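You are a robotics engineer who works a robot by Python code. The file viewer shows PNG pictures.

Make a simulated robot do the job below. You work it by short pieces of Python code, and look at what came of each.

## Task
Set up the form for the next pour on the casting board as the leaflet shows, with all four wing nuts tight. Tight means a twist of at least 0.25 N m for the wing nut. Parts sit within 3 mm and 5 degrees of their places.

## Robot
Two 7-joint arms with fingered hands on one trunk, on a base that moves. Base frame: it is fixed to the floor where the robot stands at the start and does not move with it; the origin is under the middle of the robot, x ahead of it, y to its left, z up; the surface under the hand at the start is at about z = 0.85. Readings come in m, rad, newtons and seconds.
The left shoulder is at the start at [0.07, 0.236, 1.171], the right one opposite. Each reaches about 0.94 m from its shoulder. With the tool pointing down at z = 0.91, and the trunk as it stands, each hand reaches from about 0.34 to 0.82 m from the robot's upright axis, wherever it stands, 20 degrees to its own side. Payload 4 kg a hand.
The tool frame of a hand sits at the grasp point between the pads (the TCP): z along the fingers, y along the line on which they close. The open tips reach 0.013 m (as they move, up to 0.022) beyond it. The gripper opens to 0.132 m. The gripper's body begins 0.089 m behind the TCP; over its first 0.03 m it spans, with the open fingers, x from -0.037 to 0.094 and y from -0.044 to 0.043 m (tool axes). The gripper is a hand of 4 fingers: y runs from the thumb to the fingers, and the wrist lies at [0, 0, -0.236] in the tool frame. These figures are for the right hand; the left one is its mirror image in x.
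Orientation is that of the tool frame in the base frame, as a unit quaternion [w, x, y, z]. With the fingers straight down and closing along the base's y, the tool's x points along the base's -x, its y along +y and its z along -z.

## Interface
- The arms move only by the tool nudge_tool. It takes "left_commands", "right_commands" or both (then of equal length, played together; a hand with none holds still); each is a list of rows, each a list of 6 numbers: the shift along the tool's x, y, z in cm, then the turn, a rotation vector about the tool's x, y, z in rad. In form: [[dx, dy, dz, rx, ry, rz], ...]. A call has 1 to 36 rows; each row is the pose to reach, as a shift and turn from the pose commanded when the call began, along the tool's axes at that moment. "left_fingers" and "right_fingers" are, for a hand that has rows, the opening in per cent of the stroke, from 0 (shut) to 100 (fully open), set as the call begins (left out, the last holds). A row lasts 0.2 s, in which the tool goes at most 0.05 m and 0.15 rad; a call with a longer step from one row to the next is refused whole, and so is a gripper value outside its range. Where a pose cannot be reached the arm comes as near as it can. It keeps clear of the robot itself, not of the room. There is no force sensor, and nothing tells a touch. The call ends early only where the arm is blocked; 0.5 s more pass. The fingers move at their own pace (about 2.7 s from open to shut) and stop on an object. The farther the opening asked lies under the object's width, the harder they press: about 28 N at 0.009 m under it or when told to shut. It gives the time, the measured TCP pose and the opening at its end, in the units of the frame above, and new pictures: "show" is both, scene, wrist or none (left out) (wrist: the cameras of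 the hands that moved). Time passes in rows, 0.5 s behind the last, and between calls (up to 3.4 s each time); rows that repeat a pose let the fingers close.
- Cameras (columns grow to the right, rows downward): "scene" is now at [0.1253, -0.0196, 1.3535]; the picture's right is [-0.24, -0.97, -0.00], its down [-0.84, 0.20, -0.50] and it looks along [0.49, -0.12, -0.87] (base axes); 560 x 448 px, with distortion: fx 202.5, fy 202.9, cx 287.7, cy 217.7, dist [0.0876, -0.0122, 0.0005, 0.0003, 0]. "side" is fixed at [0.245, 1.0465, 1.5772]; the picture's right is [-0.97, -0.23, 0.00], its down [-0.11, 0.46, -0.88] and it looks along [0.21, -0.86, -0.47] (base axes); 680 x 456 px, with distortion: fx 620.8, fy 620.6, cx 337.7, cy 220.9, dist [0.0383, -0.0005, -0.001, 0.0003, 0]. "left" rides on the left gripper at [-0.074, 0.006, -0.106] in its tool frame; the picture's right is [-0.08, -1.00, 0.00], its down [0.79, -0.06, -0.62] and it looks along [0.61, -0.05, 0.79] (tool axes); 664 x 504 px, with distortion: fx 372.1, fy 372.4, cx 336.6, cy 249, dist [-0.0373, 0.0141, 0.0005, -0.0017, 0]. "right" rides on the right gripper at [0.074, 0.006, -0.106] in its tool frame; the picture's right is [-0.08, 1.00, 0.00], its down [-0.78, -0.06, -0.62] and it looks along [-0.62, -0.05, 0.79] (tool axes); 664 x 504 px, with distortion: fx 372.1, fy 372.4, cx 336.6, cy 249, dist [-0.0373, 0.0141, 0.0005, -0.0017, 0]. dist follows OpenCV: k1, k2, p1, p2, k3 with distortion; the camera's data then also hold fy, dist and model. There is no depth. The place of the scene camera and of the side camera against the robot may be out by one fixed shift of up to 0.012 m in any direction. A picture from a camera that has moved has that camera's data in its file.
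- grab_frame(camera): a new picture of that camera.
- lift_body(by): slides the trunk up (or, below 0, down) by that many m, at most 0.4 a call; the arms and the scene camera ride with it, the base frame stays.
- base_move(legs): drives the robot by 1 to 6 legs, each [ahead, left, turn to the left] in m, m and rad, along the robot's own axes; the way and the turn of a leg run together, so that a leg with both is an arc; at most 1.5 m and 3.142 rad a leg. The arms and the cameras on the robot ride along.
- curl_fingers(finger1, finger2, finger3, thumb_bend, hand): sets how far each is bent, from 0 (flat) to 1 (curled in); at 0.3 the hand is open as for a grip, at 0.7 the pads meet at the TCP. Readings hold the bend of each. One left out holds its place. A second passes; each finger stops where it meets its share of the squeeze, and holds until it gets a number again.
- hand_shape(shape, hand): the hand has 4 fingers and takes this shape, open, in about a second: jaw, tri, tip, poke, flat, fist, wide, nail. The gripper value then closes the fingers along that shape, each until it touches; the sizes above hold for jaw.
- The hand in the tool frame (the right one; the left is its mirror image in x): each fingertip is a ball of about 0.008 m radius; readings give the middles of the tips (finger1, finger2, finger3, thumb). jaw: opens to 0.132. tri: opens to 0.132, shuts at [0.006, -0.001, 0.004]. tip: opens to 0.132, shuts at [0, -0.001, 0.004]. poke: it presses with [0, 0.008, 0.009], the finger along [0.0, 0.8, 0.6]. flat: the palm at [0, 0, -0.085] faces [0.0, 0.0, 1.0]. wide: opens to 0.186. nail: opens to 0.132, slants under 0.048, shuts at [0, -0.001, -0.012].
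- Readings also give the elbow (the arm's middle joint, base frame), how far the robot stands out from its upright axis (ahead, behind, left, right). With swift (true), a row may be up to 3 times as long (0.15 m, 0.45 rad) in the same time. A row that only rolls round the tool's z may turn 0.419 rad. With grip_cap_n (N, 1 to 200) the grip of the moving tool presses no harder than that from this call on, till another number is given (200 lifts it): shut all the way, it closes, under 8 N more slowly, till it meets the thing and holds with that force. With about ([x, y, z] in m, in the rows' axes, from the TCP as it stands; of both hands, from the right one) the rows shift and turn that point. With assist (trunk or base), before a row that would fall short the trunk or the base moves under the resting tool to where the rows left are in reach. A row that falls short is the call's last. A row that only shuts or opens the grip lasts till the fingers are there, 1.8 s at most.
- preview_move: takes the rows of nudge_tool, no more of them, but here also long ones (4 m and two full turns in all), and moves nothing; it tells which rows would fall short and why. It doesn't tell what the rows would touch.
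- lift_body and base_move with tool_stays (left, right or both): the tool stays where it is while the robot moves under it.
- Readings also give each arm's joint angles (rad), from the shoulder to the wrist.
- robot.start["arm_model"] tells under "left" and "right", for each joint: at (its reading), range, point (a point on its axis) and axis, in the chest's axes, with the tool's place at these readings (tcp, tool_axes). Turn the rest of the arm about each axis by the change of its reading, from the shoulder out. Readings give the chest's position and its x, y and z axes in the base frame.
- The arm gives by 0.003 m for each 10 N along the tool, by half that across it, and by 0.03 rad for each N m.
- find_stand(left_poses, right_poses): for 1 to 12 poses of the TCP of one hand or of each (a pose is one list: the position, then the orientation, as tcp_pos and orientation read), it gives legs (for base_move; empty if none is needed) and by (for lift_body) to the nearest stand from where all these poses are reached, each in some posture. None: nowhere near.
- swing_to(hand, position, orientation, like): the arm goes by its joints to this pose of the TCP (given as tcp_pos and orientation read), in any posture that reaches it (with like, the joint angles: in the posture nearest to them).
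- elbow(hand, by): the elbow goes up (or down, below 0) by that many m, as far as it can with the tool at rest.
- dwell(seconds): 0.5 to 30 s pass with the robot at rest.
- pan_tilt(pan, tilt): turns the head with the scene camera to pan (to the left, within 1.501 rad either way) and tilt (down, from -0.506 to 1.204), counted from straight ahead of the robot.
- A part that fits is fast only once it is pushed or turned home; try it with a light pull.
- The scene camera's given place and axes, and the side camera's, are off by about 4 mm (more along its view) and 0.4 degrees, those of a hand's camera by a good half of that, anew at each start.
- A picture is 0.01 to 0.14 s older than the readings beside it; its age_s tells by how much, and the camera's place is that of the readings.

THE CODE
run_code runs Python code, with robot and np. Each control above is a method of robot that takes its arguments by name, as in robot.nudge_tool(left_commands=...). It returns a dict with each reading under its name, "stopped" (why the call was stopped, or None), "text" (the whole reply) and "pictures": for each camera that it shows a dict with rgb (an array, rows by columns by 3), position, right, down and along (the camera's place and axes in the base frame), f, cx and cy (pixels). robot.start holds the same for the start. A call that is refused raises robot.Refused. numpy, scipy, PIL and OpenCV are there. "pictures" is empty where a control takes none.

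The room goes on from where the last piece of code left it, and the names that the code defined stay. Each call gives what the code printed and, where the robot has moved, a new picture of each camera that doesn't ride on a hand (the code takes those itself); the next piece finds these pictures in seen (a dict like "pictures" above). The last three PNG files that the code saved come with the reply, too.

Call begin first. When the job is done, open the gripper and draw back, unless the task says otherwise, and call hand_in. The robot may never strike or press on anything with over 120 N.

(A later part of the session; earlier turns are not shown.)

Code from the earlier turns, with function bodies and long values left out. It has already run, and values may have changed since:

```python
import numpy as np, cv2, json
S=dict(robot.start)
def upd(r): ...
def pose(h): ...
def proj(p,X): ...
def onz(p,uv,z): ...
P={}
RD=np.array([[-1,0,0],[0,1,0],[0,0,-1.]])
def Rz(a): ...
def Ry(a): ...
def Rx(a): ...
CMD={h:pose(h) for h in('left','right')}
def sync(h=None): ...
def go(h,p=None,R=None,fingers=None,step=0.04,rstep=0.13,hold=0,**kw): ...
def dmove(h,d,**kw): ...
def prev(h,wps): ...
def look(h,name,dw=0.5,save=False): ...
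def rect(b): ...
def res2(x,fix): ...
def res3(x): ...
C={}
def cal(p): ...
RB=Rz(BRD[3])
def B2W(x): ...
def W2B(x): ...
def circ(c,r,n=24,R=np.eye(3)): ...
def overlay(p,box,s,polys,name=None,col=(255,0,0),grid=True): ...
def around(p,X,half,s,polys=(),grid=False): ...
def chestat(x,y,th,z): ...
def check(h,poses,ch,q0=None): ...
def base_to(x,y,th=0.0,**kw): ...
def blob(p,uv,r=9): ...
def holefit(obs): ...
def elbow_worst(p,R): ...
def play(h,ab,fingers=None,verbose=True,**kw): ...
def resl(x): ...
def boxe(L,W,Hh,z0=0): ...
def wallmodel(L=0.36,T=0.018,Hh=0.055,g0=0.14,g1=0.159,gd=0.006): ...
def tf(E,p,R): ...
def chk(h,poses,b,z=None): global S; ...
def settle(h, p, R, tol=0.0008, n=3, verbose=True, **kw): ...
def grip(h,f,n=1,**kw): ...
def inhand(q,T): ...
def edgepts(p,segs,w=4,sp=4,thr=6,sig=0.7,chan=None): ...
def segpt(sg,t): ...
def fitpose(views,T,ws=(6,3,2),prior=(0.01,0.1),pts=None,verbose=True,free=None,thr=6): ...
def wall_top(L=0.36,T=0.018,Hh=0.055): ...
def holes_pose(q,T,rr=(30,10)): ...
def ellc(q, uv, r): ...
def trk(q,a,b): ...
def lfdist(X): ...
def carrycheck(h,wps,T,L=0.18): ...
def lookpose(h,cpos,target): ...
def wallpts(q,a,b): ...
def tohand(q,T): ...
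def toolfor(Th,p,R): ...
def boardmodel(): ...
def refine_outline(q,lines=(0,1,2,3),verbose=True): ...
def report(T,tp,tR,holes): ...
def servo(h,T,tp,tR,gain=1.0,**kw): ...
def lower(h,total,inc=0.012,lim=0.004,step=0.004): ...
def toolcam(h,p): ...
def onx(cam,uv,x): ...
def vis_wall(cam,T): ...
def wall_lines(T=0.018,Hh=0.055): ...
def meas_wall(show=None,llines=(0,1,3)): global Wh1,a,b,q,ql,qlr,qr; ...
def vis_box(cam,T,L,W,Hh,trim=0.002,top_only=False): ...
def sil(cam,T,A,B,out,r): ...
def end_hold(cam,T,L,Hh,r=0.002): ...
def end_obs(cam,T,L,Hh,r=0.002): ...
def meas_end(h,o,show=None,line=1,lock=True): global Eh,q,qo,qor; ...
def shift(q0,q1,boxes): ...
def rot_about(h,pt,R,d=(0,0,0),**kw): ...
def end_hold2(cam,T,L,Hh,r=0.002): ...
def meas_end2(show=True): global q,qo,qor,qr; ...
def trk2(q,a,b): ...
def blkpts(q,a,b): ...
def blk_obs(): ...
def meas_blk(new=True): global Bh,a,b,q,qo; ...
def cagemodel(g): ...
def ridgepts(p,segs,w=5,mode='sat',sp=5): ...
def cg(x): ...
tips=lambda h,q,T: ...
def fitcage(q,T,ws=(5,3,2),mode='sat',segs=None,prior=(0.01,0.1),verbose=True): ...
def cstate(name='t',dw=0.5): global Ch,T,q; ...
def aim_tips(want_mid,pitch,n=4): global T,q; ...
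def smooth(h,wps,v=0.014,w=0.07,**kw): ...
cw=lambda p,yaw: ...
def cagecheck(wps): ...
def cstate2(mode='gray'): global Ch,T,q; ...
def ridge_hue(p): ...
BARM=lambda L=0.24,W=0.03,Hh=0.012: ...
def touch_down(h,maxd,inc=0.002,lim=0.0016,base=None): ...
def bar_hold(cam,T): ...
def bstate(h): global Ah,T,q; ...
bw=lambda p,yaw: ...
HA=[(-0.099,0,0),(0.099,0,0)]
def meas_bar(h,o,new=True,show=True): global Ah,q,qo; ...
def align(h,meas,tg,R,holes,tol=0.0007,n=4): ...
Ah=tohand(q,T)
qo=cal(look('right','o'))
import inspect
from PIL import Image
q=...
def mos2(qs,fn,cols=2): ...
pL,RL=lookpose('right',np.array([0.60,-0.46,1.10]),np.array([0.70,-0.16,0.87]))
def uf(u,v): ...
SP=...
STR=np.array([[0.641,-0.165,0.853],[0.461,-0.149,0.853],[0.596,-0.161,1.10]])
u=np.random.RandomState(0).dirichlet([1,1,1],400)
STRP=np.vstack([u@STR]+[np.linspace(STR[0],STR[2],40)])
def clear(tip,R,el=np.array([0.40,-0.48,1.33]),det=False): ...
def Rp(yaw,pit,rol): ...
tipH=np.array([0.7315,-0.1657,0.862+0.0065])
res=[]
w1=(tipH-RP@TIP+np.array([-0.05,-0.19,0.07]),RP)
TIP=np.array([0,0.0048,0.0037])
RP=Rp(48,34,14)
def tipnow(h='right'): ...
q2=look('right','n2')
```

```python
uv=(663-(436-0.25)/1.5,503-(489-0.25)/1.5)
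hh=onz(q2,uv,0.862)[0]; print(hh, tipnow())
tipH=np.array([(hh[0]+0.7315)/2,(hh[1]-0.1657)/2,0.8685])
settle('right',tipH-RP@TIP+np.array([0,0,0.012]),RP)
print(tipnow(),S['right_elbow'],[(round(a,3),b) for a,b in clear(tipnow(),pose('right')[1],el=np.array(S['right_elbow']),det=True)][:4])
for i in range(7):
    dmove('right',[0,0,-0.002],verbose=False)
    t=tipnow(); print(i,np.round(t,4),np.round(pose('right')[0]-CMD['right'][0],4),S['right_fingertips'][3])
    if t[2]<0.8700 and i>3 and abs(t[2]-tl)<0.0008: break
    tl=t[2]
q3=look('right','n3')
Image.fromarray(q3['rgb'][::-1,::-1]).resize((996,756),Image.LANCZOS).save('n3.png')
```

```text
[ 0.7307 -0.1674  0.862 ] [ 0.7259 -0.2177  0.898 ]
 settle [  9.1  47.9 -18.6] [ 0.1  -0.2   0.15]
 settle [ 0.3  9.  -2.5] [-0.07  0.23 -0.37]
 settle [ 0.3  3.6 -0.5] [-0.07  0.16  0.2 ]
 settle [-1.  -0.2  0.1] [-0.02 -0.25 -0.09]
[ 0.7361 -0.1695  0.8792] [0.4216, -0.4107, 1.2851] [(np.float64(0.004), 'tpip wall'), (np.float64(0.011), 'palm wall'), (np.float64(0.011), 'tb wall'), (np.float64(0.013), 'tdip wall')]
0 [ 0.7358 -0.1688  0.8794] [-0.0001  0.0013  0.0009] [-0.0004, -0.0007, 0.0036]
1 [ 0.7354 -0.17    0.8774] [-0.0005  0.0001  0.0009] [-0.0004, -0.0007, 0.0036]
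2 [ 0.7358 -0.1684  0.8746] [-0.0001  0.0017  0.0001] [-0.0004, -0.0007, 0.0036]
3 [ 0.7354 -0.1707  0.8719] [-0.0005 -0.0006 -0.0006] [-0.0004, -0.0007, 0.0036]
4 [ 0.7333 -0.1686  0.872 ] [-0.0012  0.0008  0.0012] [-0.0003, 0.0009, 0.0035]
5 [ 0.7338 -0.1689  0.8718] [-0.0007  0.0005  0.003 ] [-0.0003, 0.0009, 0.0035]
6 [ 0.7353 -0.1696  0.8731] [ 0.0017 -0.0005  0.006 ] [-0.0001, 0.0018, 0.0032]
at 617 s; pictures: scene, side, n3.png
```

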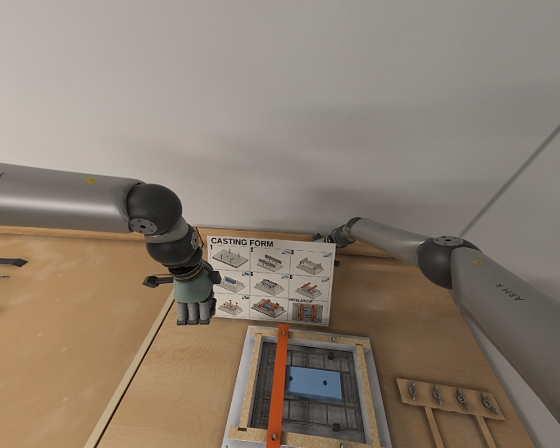

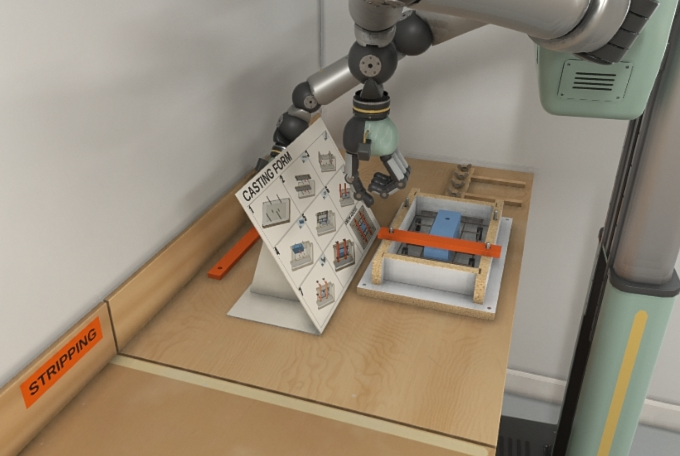

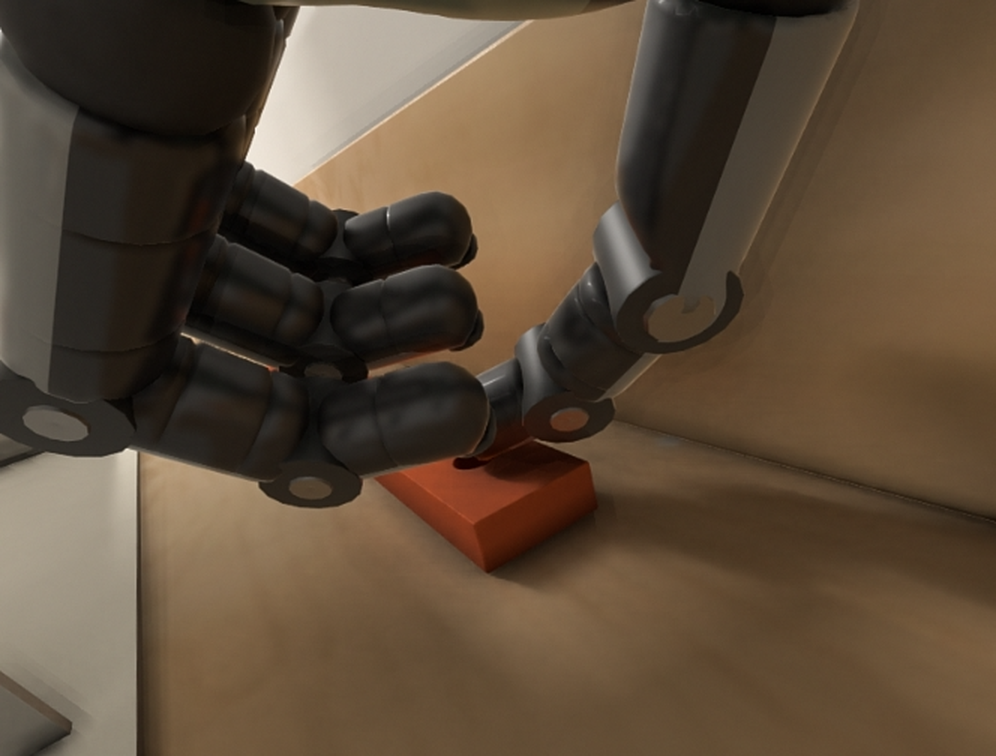

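```python
dmove('right',[-0.002,0,0.002],verbose=False)
print(np.round(tipnow(),4),np.round(pose('right')[0]-CMD['right'][0],4),S['right_fingertips'][3])
dmove('right',[-0.010,-0.04,0],step=0.005,verbose=False)
print(np.round(tipnow(),4),np.round(pose('right')[0]-CMD['right'][0],4),S['right_fingertips'][3])
q3=look('right','n3')
Image.fromarray(q3['rgb'][::-1,::-1]).resize((996,756),Image.LANCZOS).save('n3.png')
```

```text
[ 0.7326 -0.1699  0.8721] [-0.0005  0.0007  0.0042] [0.0007, -0.0004, 0.0037]
[ 0.7238 -0.2068  0.8723] [0.0005 0.0034 0.0036] [-0.0001, -0.0002, 0.0033]
at 620 s; pictures: scene, side, n3.png
```

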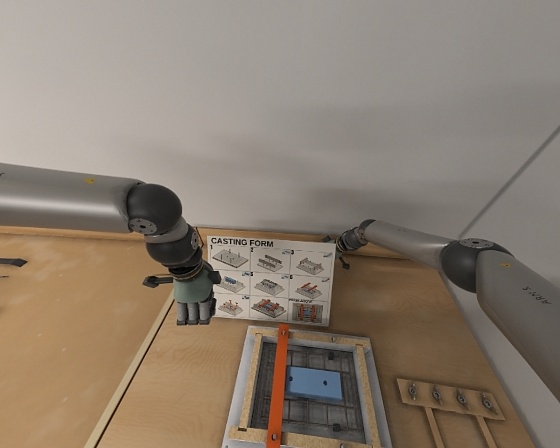

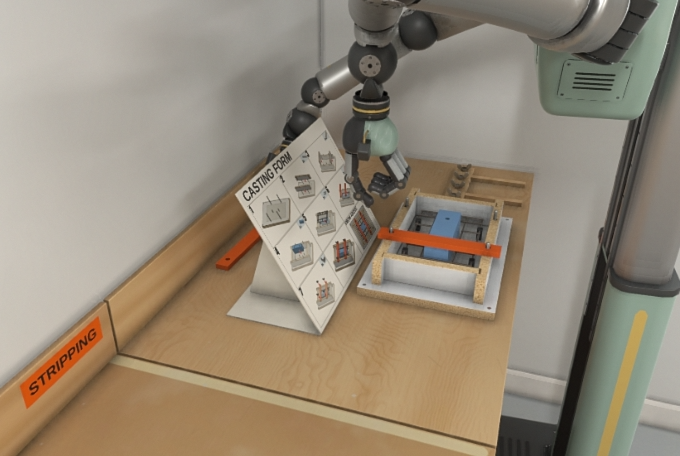

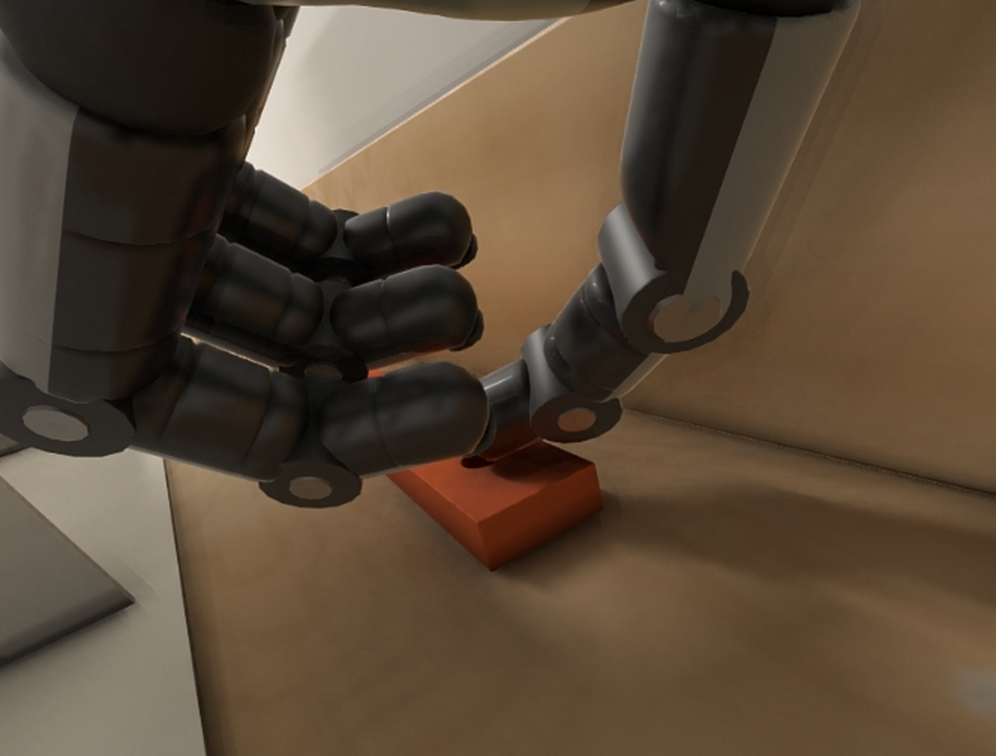

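```python
for d in [(-0.012,-0.05,0),(-0.013,-0.05,0),(-0.015,-0.045,0)]:
    dmove('right',d,step=0.007,verbose=False)
    print(np.round(tipnow(),4),np.round(pose('right')[0]-CMD['right'][0],4),S['right_elbow'],S['stopped'])
q3=look('right','n3')
Image.fromarray(q3['rgb'][::-1,::-1]).resize((996,756),Image.LANCZOS).save('n3.png')
```

```text
[ 0.7098 -0.2586  0.8709] [-0.0007  0.0018  0.0031] [0.3998, -0.4797, 1.2852] None
[ 0.6976 -0.3076  0.8725] [0.     0.0028 0.0047] [0.3866, -0.5049, 1.2922] None
[ 0.686  -0.3538  0.8734] [0.003  0.0017 0.0046] [0.3767, -0.5353, 1.2999] None
at 626 s; pictures: scene, side, n3.png
```

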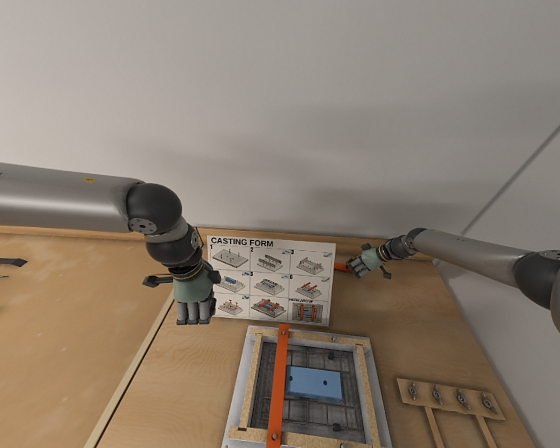

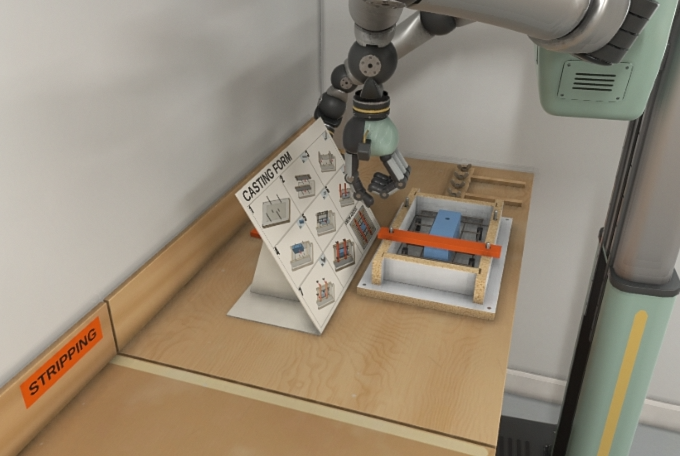

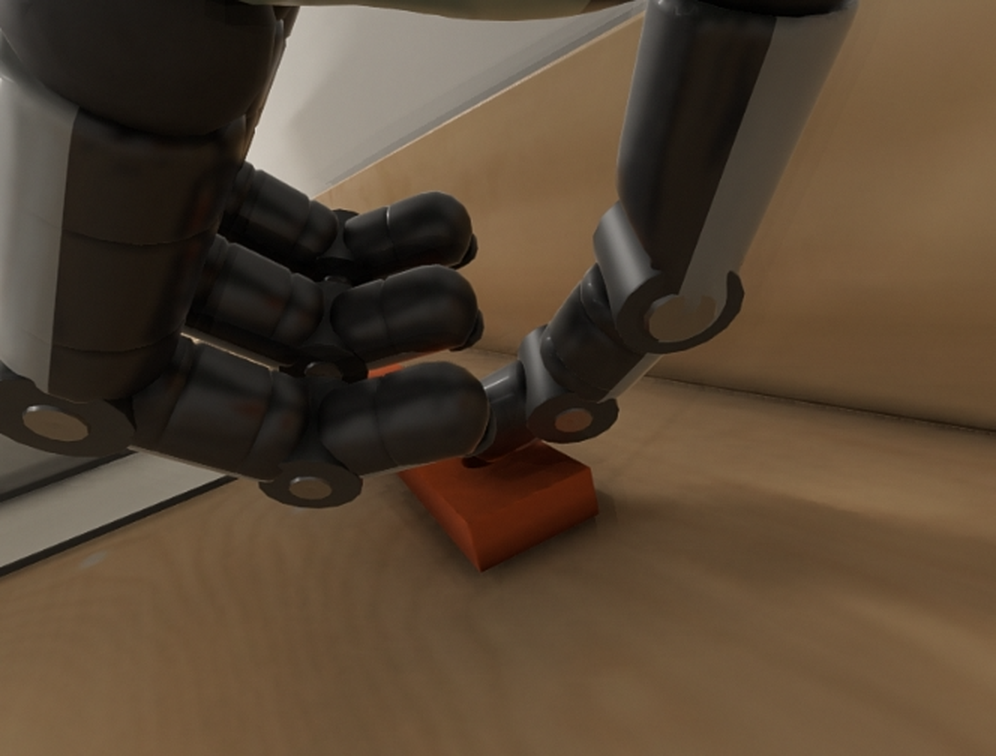

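```python
TIP=np.array([0,0.0,0.0035])
pc,Rc=CMD['right']; tc=pc+Rc@TIP; print(tc)
for d,pit,rol in [((-0.02,-0.04,0),26,12),((-0.045,-0.085,0),18,10),((-0.075,-0.13,0),12,8)]:
    R=Rp(48,pit,rol)
    go('right',tc+np.array(d)-R@TIP,R,step=0.006,rstep=0.03,verbose=False)
    print(np.round(tipnow(),4),np.round(pose('right')[0]-CMD['right'][0],4),S['right_elbow'],S['stopped'])
q3=look('right','n3')
Image.fromarray(q3['rgb'][::-1,::-1]).resize((996,756),Image.LANCZOS).save('n3.png')
```

```text
[ 0.6831 -0.3551  0.8685]
[ 0.6655 -0.3939  0.8717] [0.0017 0.0014 0.0037] [0.362, -0.5573, 1.3208] None
[ 0.639  -0.4394  0.8712] [ 0.0007 -0.0003  0.0039] [0.3513, -0.5799, 1.3349] None
[ 0.608  -0.4834  0.8701] [-0.0002  0.0008  0.0029] [0.3337, -0.5984, 1.3445] None
at 633 s; pictures: scene, side, n3.png
```

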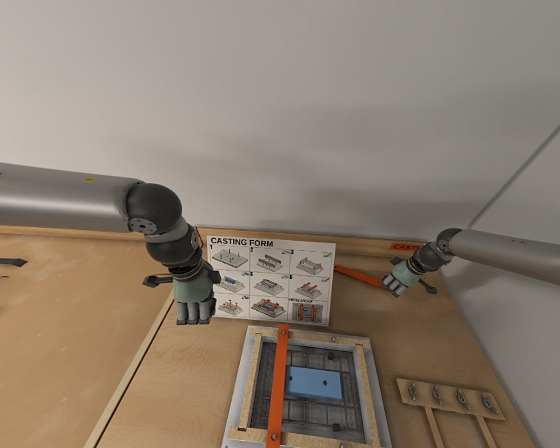

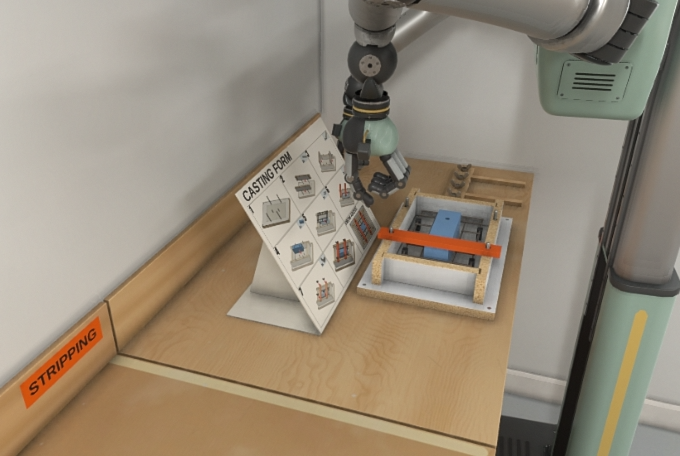

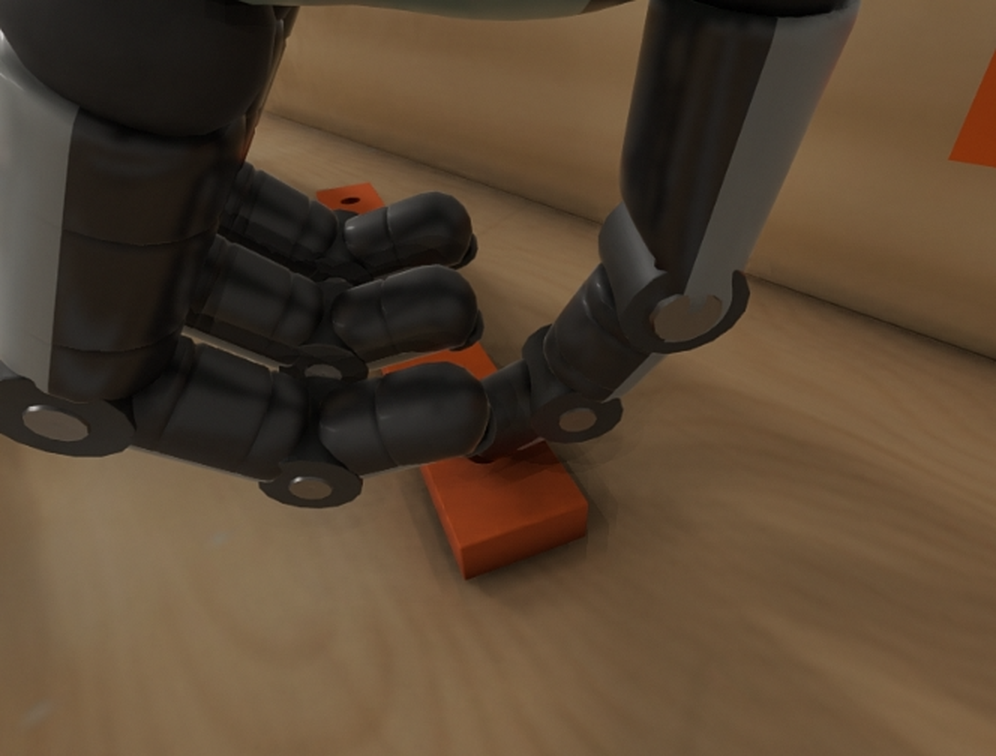

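```python
dmove('right',[0,0,0.012],step=0.004,verbose=False)
go('right',np.array([0.61,-0.45,0.96]),Rz(60)@RD)
base_to(0.038,-0.04,tool_stays='right')
sync()
upd(robot.hand_shape(shape='jaw',hand='right'))
go('right',np.array([0.63,-0.42,0.96]),Rz(63)@RD,fingers=80)
q4=look('right','n4')
print(S['right_elbow'],S['right_joint angles'])
Image.fromarray(q4['rgb']).resize((1328,1008),Image.LANCZOS).save('n4.png')
```

```text
right at [0.6107, -0.4503, 0.9594] err [ 0.7 -0.3 -0.6] [-0.   0.   0.1] w 0.0 t 636.2
base None [0.0432, -0.0378, -0.006] [0.6092, -0.4497, 0.9609] [0.4247, 0.1697, 1.1011]
right at [0.6302, -0.4162, 0.9601] err [0.2 3.8 0.1] [-0.12  0.2  -0.17] w 0.1154 t 640.9
[0.3848, -0.4941, 1.4015] [1.545, 0.749, -2.054, 1.251, -1.086, 0.131, -0.562]
at 641 s; pictures: scene, side, n4.png
```

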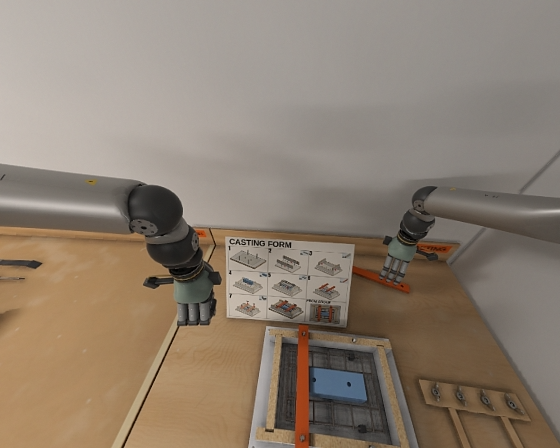

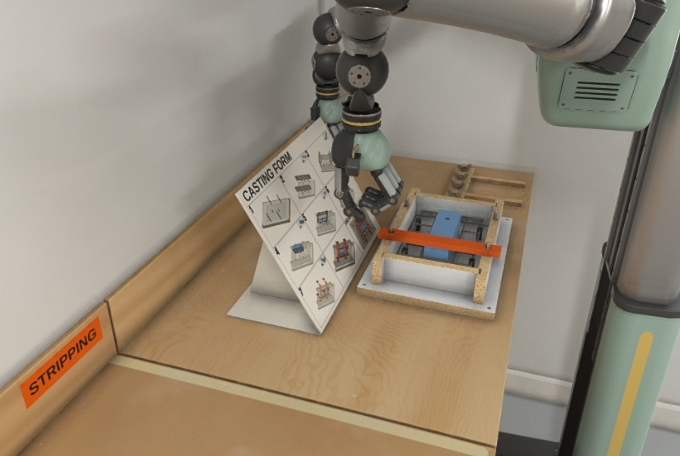

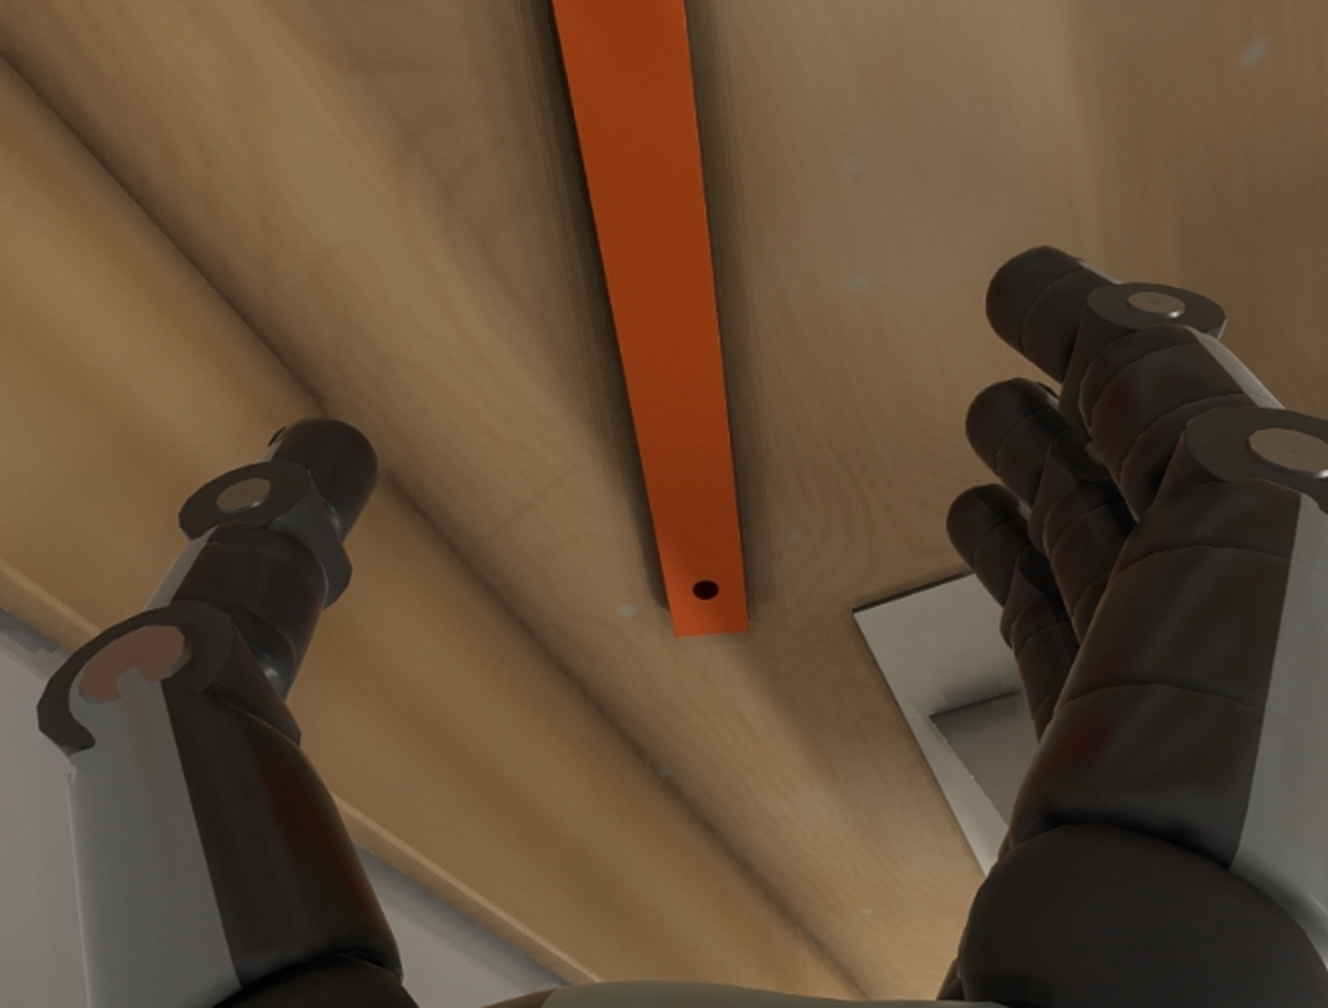

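```python
h2=lambda u,v:((u-0.5)/2,(v-0.5)/2)
H=onz(q4,h2(705.5,589.5),0.862)[0]
a=onz(q4,h2(553,2),0.862)[0]; b=onz(q4,h2(685,2),0.862)[0]; c=onz(q4,h2(676,637),0.862)[0]; d=onz(q4,h2(749,630),0.862)[0]
print(H,a,b,c,d)
ax=((c-a)/np.linalg.norm(c-a)+(d-b)/np.linalg.norm(d-b)); ax/=np.linalg.norm(ax)
yawB=np.degrees(np.arctan2(ax[1],ax[0])); cB=H-0.099*ax; print(yawB,cB)
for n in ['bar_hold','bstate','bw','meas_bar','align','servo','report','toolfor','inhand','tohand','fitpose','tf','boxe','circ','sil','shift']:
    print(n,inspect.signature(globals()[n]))
print(Ah); print(HA)
import dis
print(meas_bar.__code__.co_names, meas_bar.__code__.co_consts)
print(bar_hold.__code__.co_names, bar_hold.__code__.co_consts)
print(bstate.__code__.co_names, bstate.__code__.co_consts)
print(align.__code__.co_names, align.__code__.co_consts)
```

```text
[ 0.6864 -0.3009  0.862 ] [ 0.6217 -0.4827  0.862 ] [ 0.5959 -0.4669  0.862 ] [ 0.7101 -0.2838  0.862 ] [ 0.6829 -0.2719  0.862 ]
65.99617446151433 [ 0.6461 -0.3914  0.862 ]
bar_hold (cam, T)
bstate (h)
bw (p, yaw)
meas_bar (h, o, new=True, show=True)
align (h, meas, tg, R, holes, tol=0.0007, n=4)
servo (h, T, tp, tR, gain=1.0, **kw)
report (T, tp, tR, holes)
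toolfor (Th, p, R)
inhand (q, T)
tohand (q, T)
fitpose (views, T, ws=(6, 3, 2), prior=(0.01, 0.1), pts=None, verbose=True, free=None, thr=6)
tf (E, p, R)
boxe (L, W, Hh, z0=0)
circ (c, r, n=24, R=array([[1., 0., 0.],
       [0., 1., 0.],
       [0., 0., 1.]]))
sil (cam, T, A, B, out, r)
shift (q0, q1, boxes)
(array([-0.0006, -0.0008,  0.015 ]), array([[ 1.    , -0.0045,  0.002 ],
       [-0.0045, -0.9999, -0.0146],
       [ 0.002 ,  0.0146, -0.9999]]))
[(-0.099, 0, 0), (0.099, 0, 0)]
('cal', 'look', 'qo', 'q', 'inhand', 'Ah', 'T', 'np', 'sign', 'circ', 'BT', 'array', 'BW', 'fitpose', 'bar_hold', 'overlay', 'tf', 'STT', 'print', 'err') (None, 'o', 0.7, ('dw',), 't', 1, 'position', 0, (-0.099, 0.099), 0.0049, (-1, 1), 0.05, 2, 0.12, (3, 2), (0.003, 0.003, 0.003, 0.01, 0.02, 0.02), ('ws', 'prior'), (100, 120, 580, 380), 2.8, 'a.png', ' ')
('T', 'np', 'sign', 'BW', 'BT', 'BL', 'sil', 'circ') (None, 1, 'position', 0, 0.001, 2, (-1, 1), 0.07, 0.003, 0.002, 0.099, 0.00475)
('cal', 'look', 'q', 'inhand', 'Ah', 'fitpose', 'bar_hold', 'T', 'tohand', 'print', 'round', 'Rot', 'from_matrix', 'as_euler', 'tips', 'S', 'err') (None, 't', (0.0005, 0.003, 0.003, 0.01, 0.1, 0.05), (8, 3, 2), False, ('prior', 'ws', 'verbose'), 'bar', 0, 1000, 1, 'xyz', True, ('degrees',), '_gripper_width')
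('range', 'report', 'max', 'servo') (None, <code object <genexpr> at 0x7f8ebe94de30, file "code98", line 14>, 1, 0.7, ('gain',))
at 641 s; pictures: none, as the robot has not moved
```

```python
RG=Rz(66)@RD@Rx(-1.0)
pG=np.array([cB[0],cB[1],0.90])+RG@np.array([0,0.001,0])
go('right',pG,RG,fingers=36,hold=4)
settle('right',pG+np.array([0,0,-0.022]),RG)
print(S['right_fingertips'],S['right_gripper_width'])
q5=look('right','n5')
touch_down('right',0.018)
print(pose('right')[0],CMD['right'][0])
q6=look('right','n6')
mos2([q5,q6],'m.png')
```

```text
right at [0.6459, -0.3885, 0.8986] err [ 0.7  2.4 -1.4] [ 0.02 -0.09  0.08] w 0.0487 t 643.2
 settle [ -1.4  -3.2 -21.2] [-0.01  0.12 -0.08]
 settle [-0.5 -1.  -4.7] [-0.09  0.02 -0.1 ]
 settle [-1.1 -0.6 -0.3] [-0.05 -0.03 -0.13]
 settle [ 0.6  0.1 -0.3] [-0.15 -0.02  0.44]
[[0.0228, 0.0325, 0.0052], [-0.0004, 0.0315, 0.0048], [-0.0235, 0.0308, 0.0049], [-0.0002, -0.0338, 0.0048]] 0.047
  z 0.8758 e -1.2
  z 0.8735 e -1.5
  z 0.8717 e -1.3
  z 0.87 e -1.0
  z 0.8676 e -1.4
  z 0.8657 e -1.3
  z 0.8659 e 0.9
[ 0.6439 -0.3932  0.8659] [ 0.6428 -0.3947  0.865 ]
at 652 s; pictures: scene, side, m.png
```

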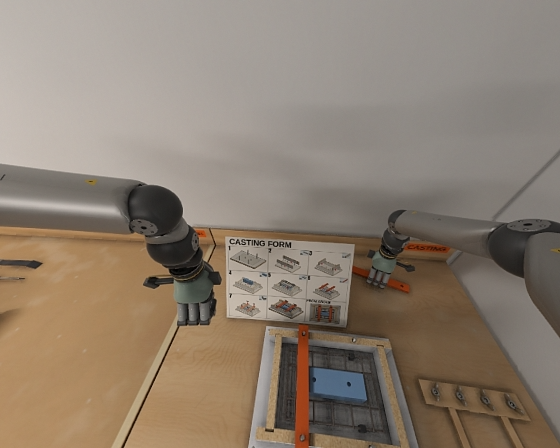

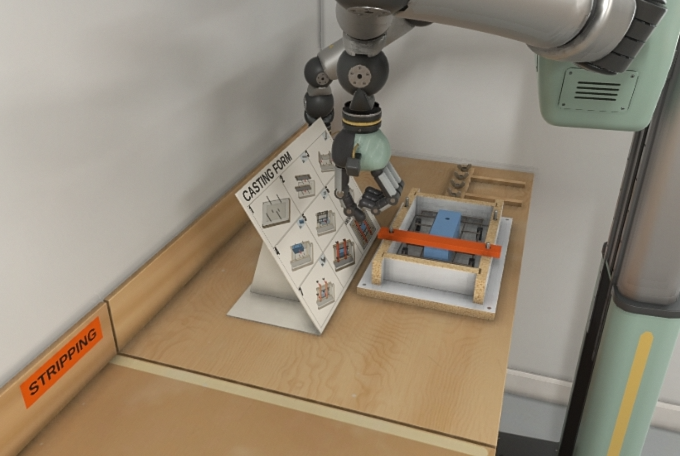

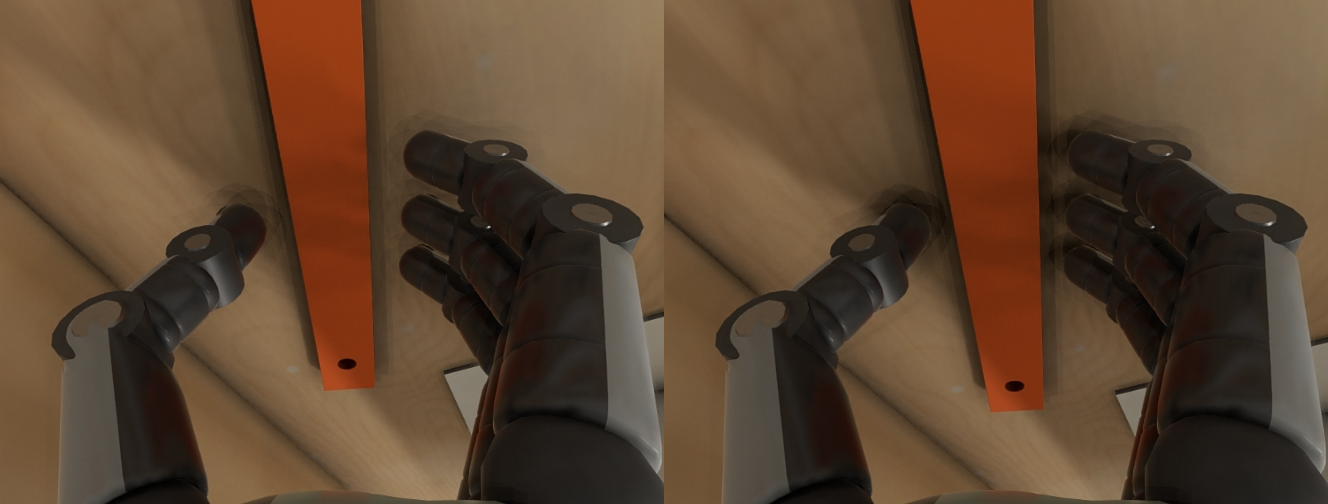

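```python
dmove('right',[0.001,0.002,0.001],verbose=False)
print(pose('right')[0])
grip('right',15,n=2,grip_cap_n=14)
print(pose('right')[0],S['right_gripper_width'],S['right_fingertips'])
p,R=pose('right')
Tw=(np.array([cB[0],cB[1],0.85]),Rz(66))
Ah=(R.T@(Tw[0]-p),R.T@Tw[1]); print(Ah)
bstate('right')
dmove('right',[0,0,0.02],step=0.004)
bstate('right')
print(Ah)
Image.fromarray(C['t']['rgb'] if False else P['t']['rgb']).save('t.png')
```

```text
[ 0.6446 -0.393   0.865 ]
grip None 0.0278 [0.63, 0.62, 0.62, 0.61] [[23.0, 20.9, 4.7], [0.9, 21.8, 5.1], [-22.6, 20.8, 5.1], [0.1, -22.1, 2.9]] (array([ 0.7, -0.2, -1.4]), array([ 0.26,  0.04, -0.26]))
[ 0.6445 -0.3929  0.8646] 0.0278 [[0.023, 0.0209, 0.0047], [0.0009, 0.0218, 0.0051], [-0.0226, 0.0208, 0.0051], [0.0001, -0.0221, 0.0029]]
(array([-0.0021, -0.0012,  0.0146]), array([[-1.    ,  0.0087, -0.0013],
       [ 0.0086,  0.9998,  0.0205],
       [ 0.0015,  0.0205, -0.9998]]))
bar [ 646.2 -390.3  849.1] [-0.2  0.  65.5] [[-25.4, 20.8, 10.8], [-3.3, 21.7, 10.5], [20.2, 20.8, 10.5], [-2.4, -22.2, 11.7]] 0.0277 [ 0.7 -0.3 -1.3]
right at [0.6453, -0.392, 0.8865] err [1.5 0.7 0.5] [ 0.23 -0.11 -0.26] w 0.0277 t 655.8
bar [ 647.  -389.9  870.9] [-0.3  0.1 65.5] [[-25.4, 20.8, 11.0], [-3.3, 21.7, 10.6], [20.2, 20.7, 10.6], [-2.4, -22.2, 11.7]] 0.0277 [1.9 0.7 0.2]
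(array([-0.0023, -0.0002,  0.0152]), array([[-1.    , -0.0011, -0.001 ],
       [-0.0012,  0.9997,  0.0255],
       [ 0.001 ,  0.0256, -0.9997]]))
at 656 s; pictures: scene, side, t.png
```

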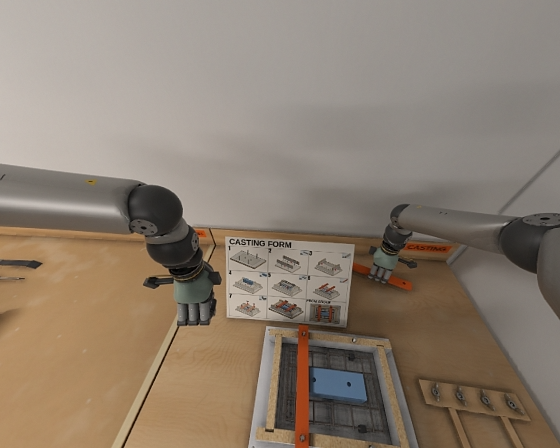

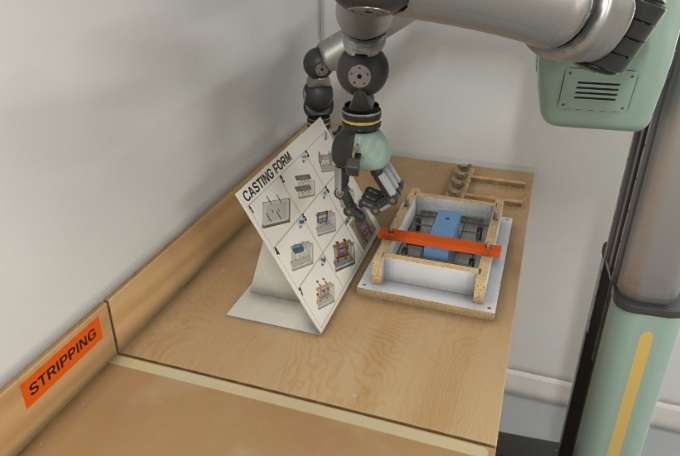

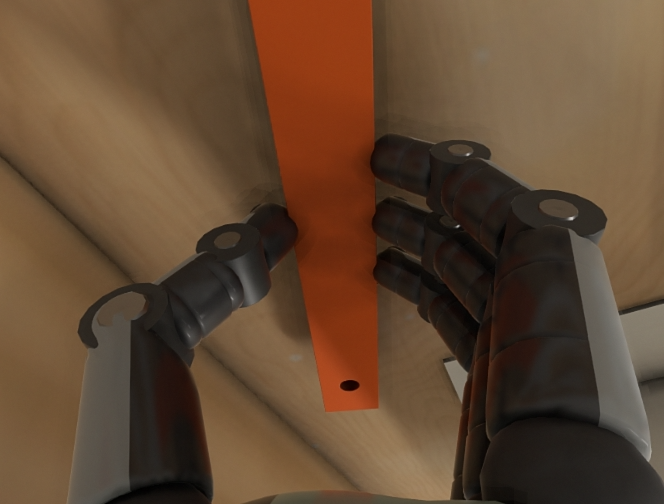

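```python
def bt(p,yaw): return toolfor(Ah,np.array(p),Rz(yaw))
smooth('right',[bt((0.60,-0.41,0.90),55),bt((0.52,-0.41,0.96),20),bt((0.47,-0.36,0.99),-5)])
bstate('right')
print(S['right_elbow'],S['right_joint angles'])
tgB=B2W(np.array([0,-0.075,0.082])); print(tgB)
pO,RO=lookpose('left',B2W(np.array([0,-0.075+0.2,0.252])),B2W(np.array([0,-0.075,0.07])))
print(pO,RO.round(2))
for b in [(-0.08,-0.074,0),(-0.08,-0.11,0),(-0.10,-0.11,0)]:
    chk('right',[toolfor(Ah,tgB,RB),toolfor(Ah,tgB-np.array([0,0,0.03]),RB)],b); chk('left',[(pO,RO)],b)
```

```text
right at [0.4675, -0.3578, 1.0053] err [-0.1  2.2  0.1] [-0.21 -0.21  0.12] w 0.0254 t 661.3
bar [ 470.2 -358.3  989.5] [-0.2 -0.1 -4.8] [[-25.3, 20.2, 10.9], [-2.4, 20.1, 11.8], [20.3, 20.8, 11.2], [-2.7, -21.8, 10.8]] 0.0254 [-0.3  2.1  0.2]
[0.2887, -0.5698, 1.4028] [1.494, 1.11, -1.833, 2.035, -1.265, -0.169, 0.977]
[ 0.2959 -0.2213  0.95  ]
[ 0.3029 -0.1104  1.0285] [[-0.16 -0.99 -0.03]
 [-0.97  0.16 -0.17]
 [ 0.17 -0.   -0.99]]
(-0.08, -0.074, 0) [(0.26, 2.1, 1.5), (0.27, 2.1, 1.4)] [-0.51, -0.51]
(-0.08, -0.074, 0) [(0.36, 2.0, -0.0)] None
(-0.08, -0.11, 0) [(0.27, 2.1, 1.6), (0.27, 2.0, 1.5)] [-0.52, -0.51]
(-0.08, -0.11, 0) [(0.35, 2.0, -0.1)] None
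(-0.1, -0.11, 0) [(0.27, 2.0, 1.5), (0.28, 2.0, 1.5)] [-0.52, -0.51]
(-0.1, -0.11, 0) [(0.35, 2.0, -0.1)] None
at 662 s; pictures: scene, side
```

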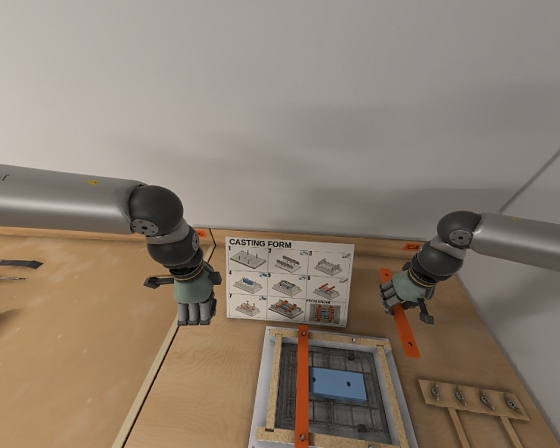

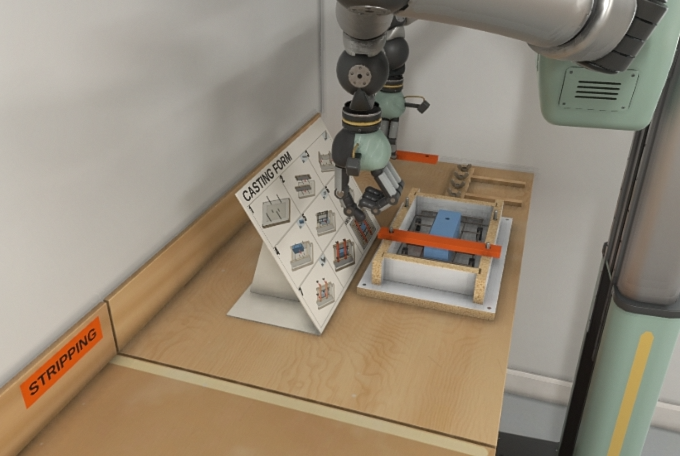

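```python
base_to(-0.085,-0.038)
sync()
smooth('right',[toolfor(Ah,B2W(np.array([0,-0.075,0.115])),RB)])
base_to(-0.085,-0.10,tool_stays='right')
sync()
upd(robot.hand_shape(shape='wide',hand='left'))
print(pose('left')[0],S['right_elbow'])
pO,RO=lookpose('left',B2W(np.array([0,-0.075+0.215,0.252])),B2W(np.array([0,-0.075,0.07])))
print(prev('left',[(pO+np.array([0,0.03,0.01]),RO)])['text'])
go('left',pO+np.array([0,0.03,0.01]),RO)
bstate('right')
```

```text
base None [-0.09, -0.0378, 0.003] [0.339, -0.3565, 1.005] [0.2926, 0.171, 1.1007]
right at [0.2934, -0.2208, 0.9972] err [-0.2  0.5 -1.5] [-0.24  0.06 -0.  ] w 0.0259 t 668.1
base None [-0.0826, -0.1039, -0.002] [0.2942, -0.22, 0.9969] [0.2987, 0.1078, 1.1014]
[0.2987 0.1078 1.1014] [0.2951, -0.4973, 1.3928]
every row is in reach
left fingertips at the last pose, as now bent (base frame): [[0.209, -0.028, 1.046], [0.206, -0.05, 1.05], [0.202, -0.072, 1.055], [0.402, -0.082, 1.055]]
every row is in reach
left fingertips at the last pose, as now bent (base frame): [[0.209, -0.028, 1.046], [0.206, -0.05, 1.05], [0.202, -0.072, 1.055], [0.402, -0.082, 1.055]]
left at [0.3041, -0.0665, 1.0433] err [0.4 2.1 1.5] [0.21 0.16 0.07] w 0.1859 t 673.9
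bar [ 296.5 -222.6  982.1] [-0.2 -0.2 -5. ] [[-25.6, 20.1, 11.2], [-2.9, 21.1, 11.5], [20.0, 20.8, 11.4], [-2.9, -21.9, 11.2]] 0.0259 [-0.9 -1.5  1.5]
at 674 s; pictures: scene, side
```

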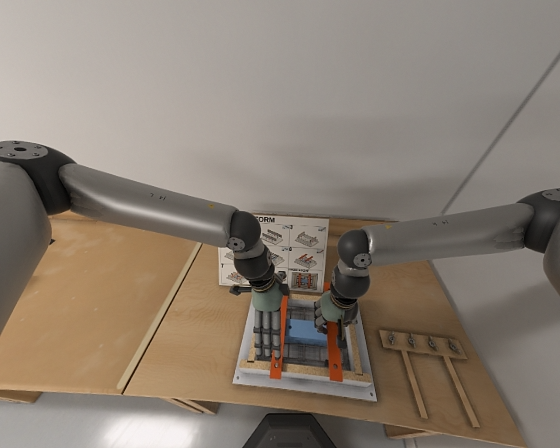

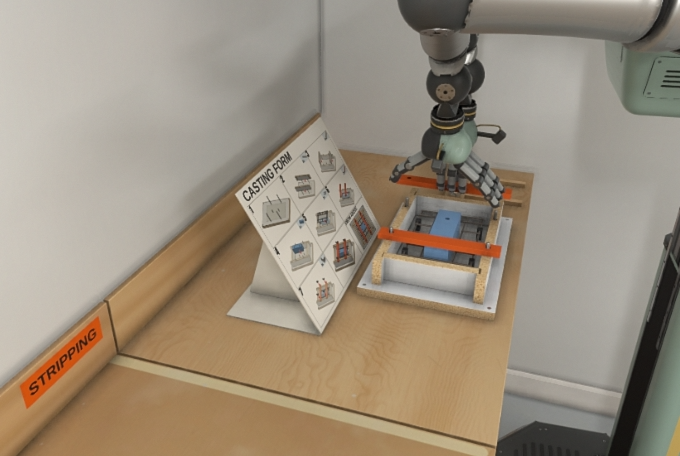

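```python
go('left',pO+np.array([0,0.01,0.0]),RO)
tgB=B2W(np.array([0,-0.075,0.086]))
go('right',*toolfor(Ah,tgB,RB),step=0.008)
T=meas_bar('right','left')
print(T)
print(report(T,tgB,RB,HA))
```

```text
left at [0.3031, -0.0887, 1.0321] err [-0.6 -0.1  0.3] [0.21 0.16 0.07] w 0.1859 t 675.2
right at [0.2933, -0.2227, 0.9698] err [-0.  -1.4 -0.2] [ 0.32  0.02 -0.13] w 0.0259 t 676.8
fit n 282 med 0.23 d [-1.1  0.6  1. ] [ 3.38  0.15 -0.01] sd [0.21 0.05 0.05] [0.27 0.04 0.02]
  (array([-0.4, -1. ,  1.2]), array([ 0.32,  0.02, -0.13]))
(array([ 0.2952, -0.2214,  0.9559]), array([[ 0.9961,  0.0878, -0.0038],
       [-0.0879,  0.994 , -0.0647],
       [-0.0019,  0.0648,  0.9979]]))
 centre err (board axes) mm [-0.68 -0.07  1.88] rot [ 3.71  0.11 -0.09]  holes [[-0.68, 0.07, 2.07], [-0.68, -0.22, 1.69]]
None
at 678 s; pictures: scene, side, a.png
```

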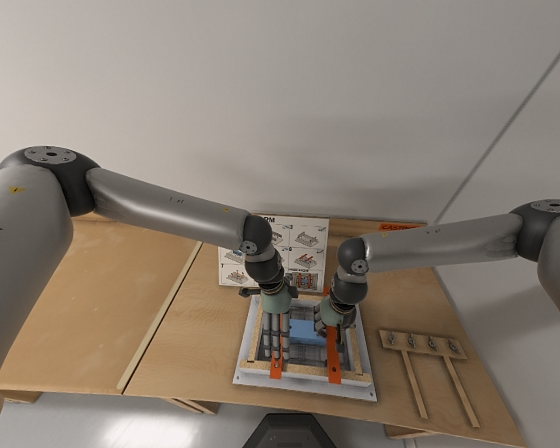

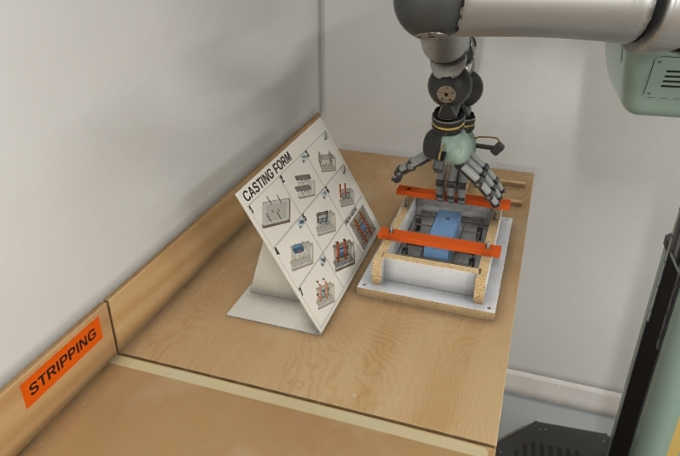

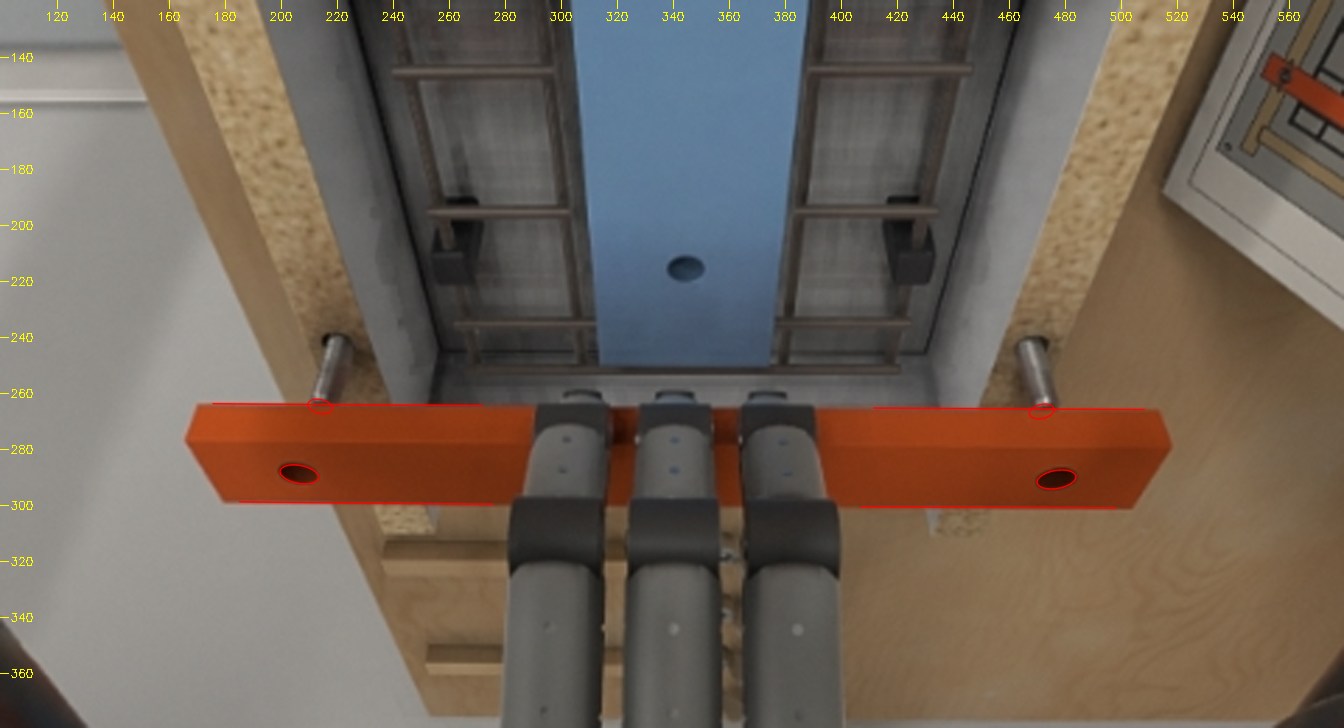

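```python
print(type(qo),qo['position'],q['position'] if isinstance(q,dict) else None)
def studpoly(s,z0=0.054):
    return [circ(B2W(np.array([s[0],s[1],z])),0.004) for z in (z0,0.078)]
def show_studs(cam,ss,fn,z0=0.054,r=26,sc=12):
    ims=[]
    for i,s in enumerate(ss):
        uv=np.ravel(proj(cam,B2W(np.array([s[0],s[1],0.066]))))
        box=(int(uv[0]-r),int(uv[1]-r),int(uv[0]+r),int(uv[1]+r))
        overlay(cam,box,sc,studpoly(s,z0),name='_s%d.png'%i)
        ims.append(Image.open('_s%d.png'%i).copy())
    M=Image.new('RGB',(sum(i.size[0] for i in ims),ims[0].size[1])); x=0
    for im in ims: M.paste(im,(x,0)); x+=im.size[0]
    M.save(fn)
import os
show_studs(qo,[(-0.099,-0.075),(0.099,-0.075)],'so.png')
qt=cal(P['t'])
show_studs(qt,[(0.099,-0.075)],'st.png',r=40,sc=8)
for f in ['_s0.png','_s1.png']: os.remove(f)
```

```text
<class 'dict'> [0.3148 0.0027 1.121 ] [ 0.2206 -0.2113  1.0748]
at 678 s; pictures: so.png, st.png
```

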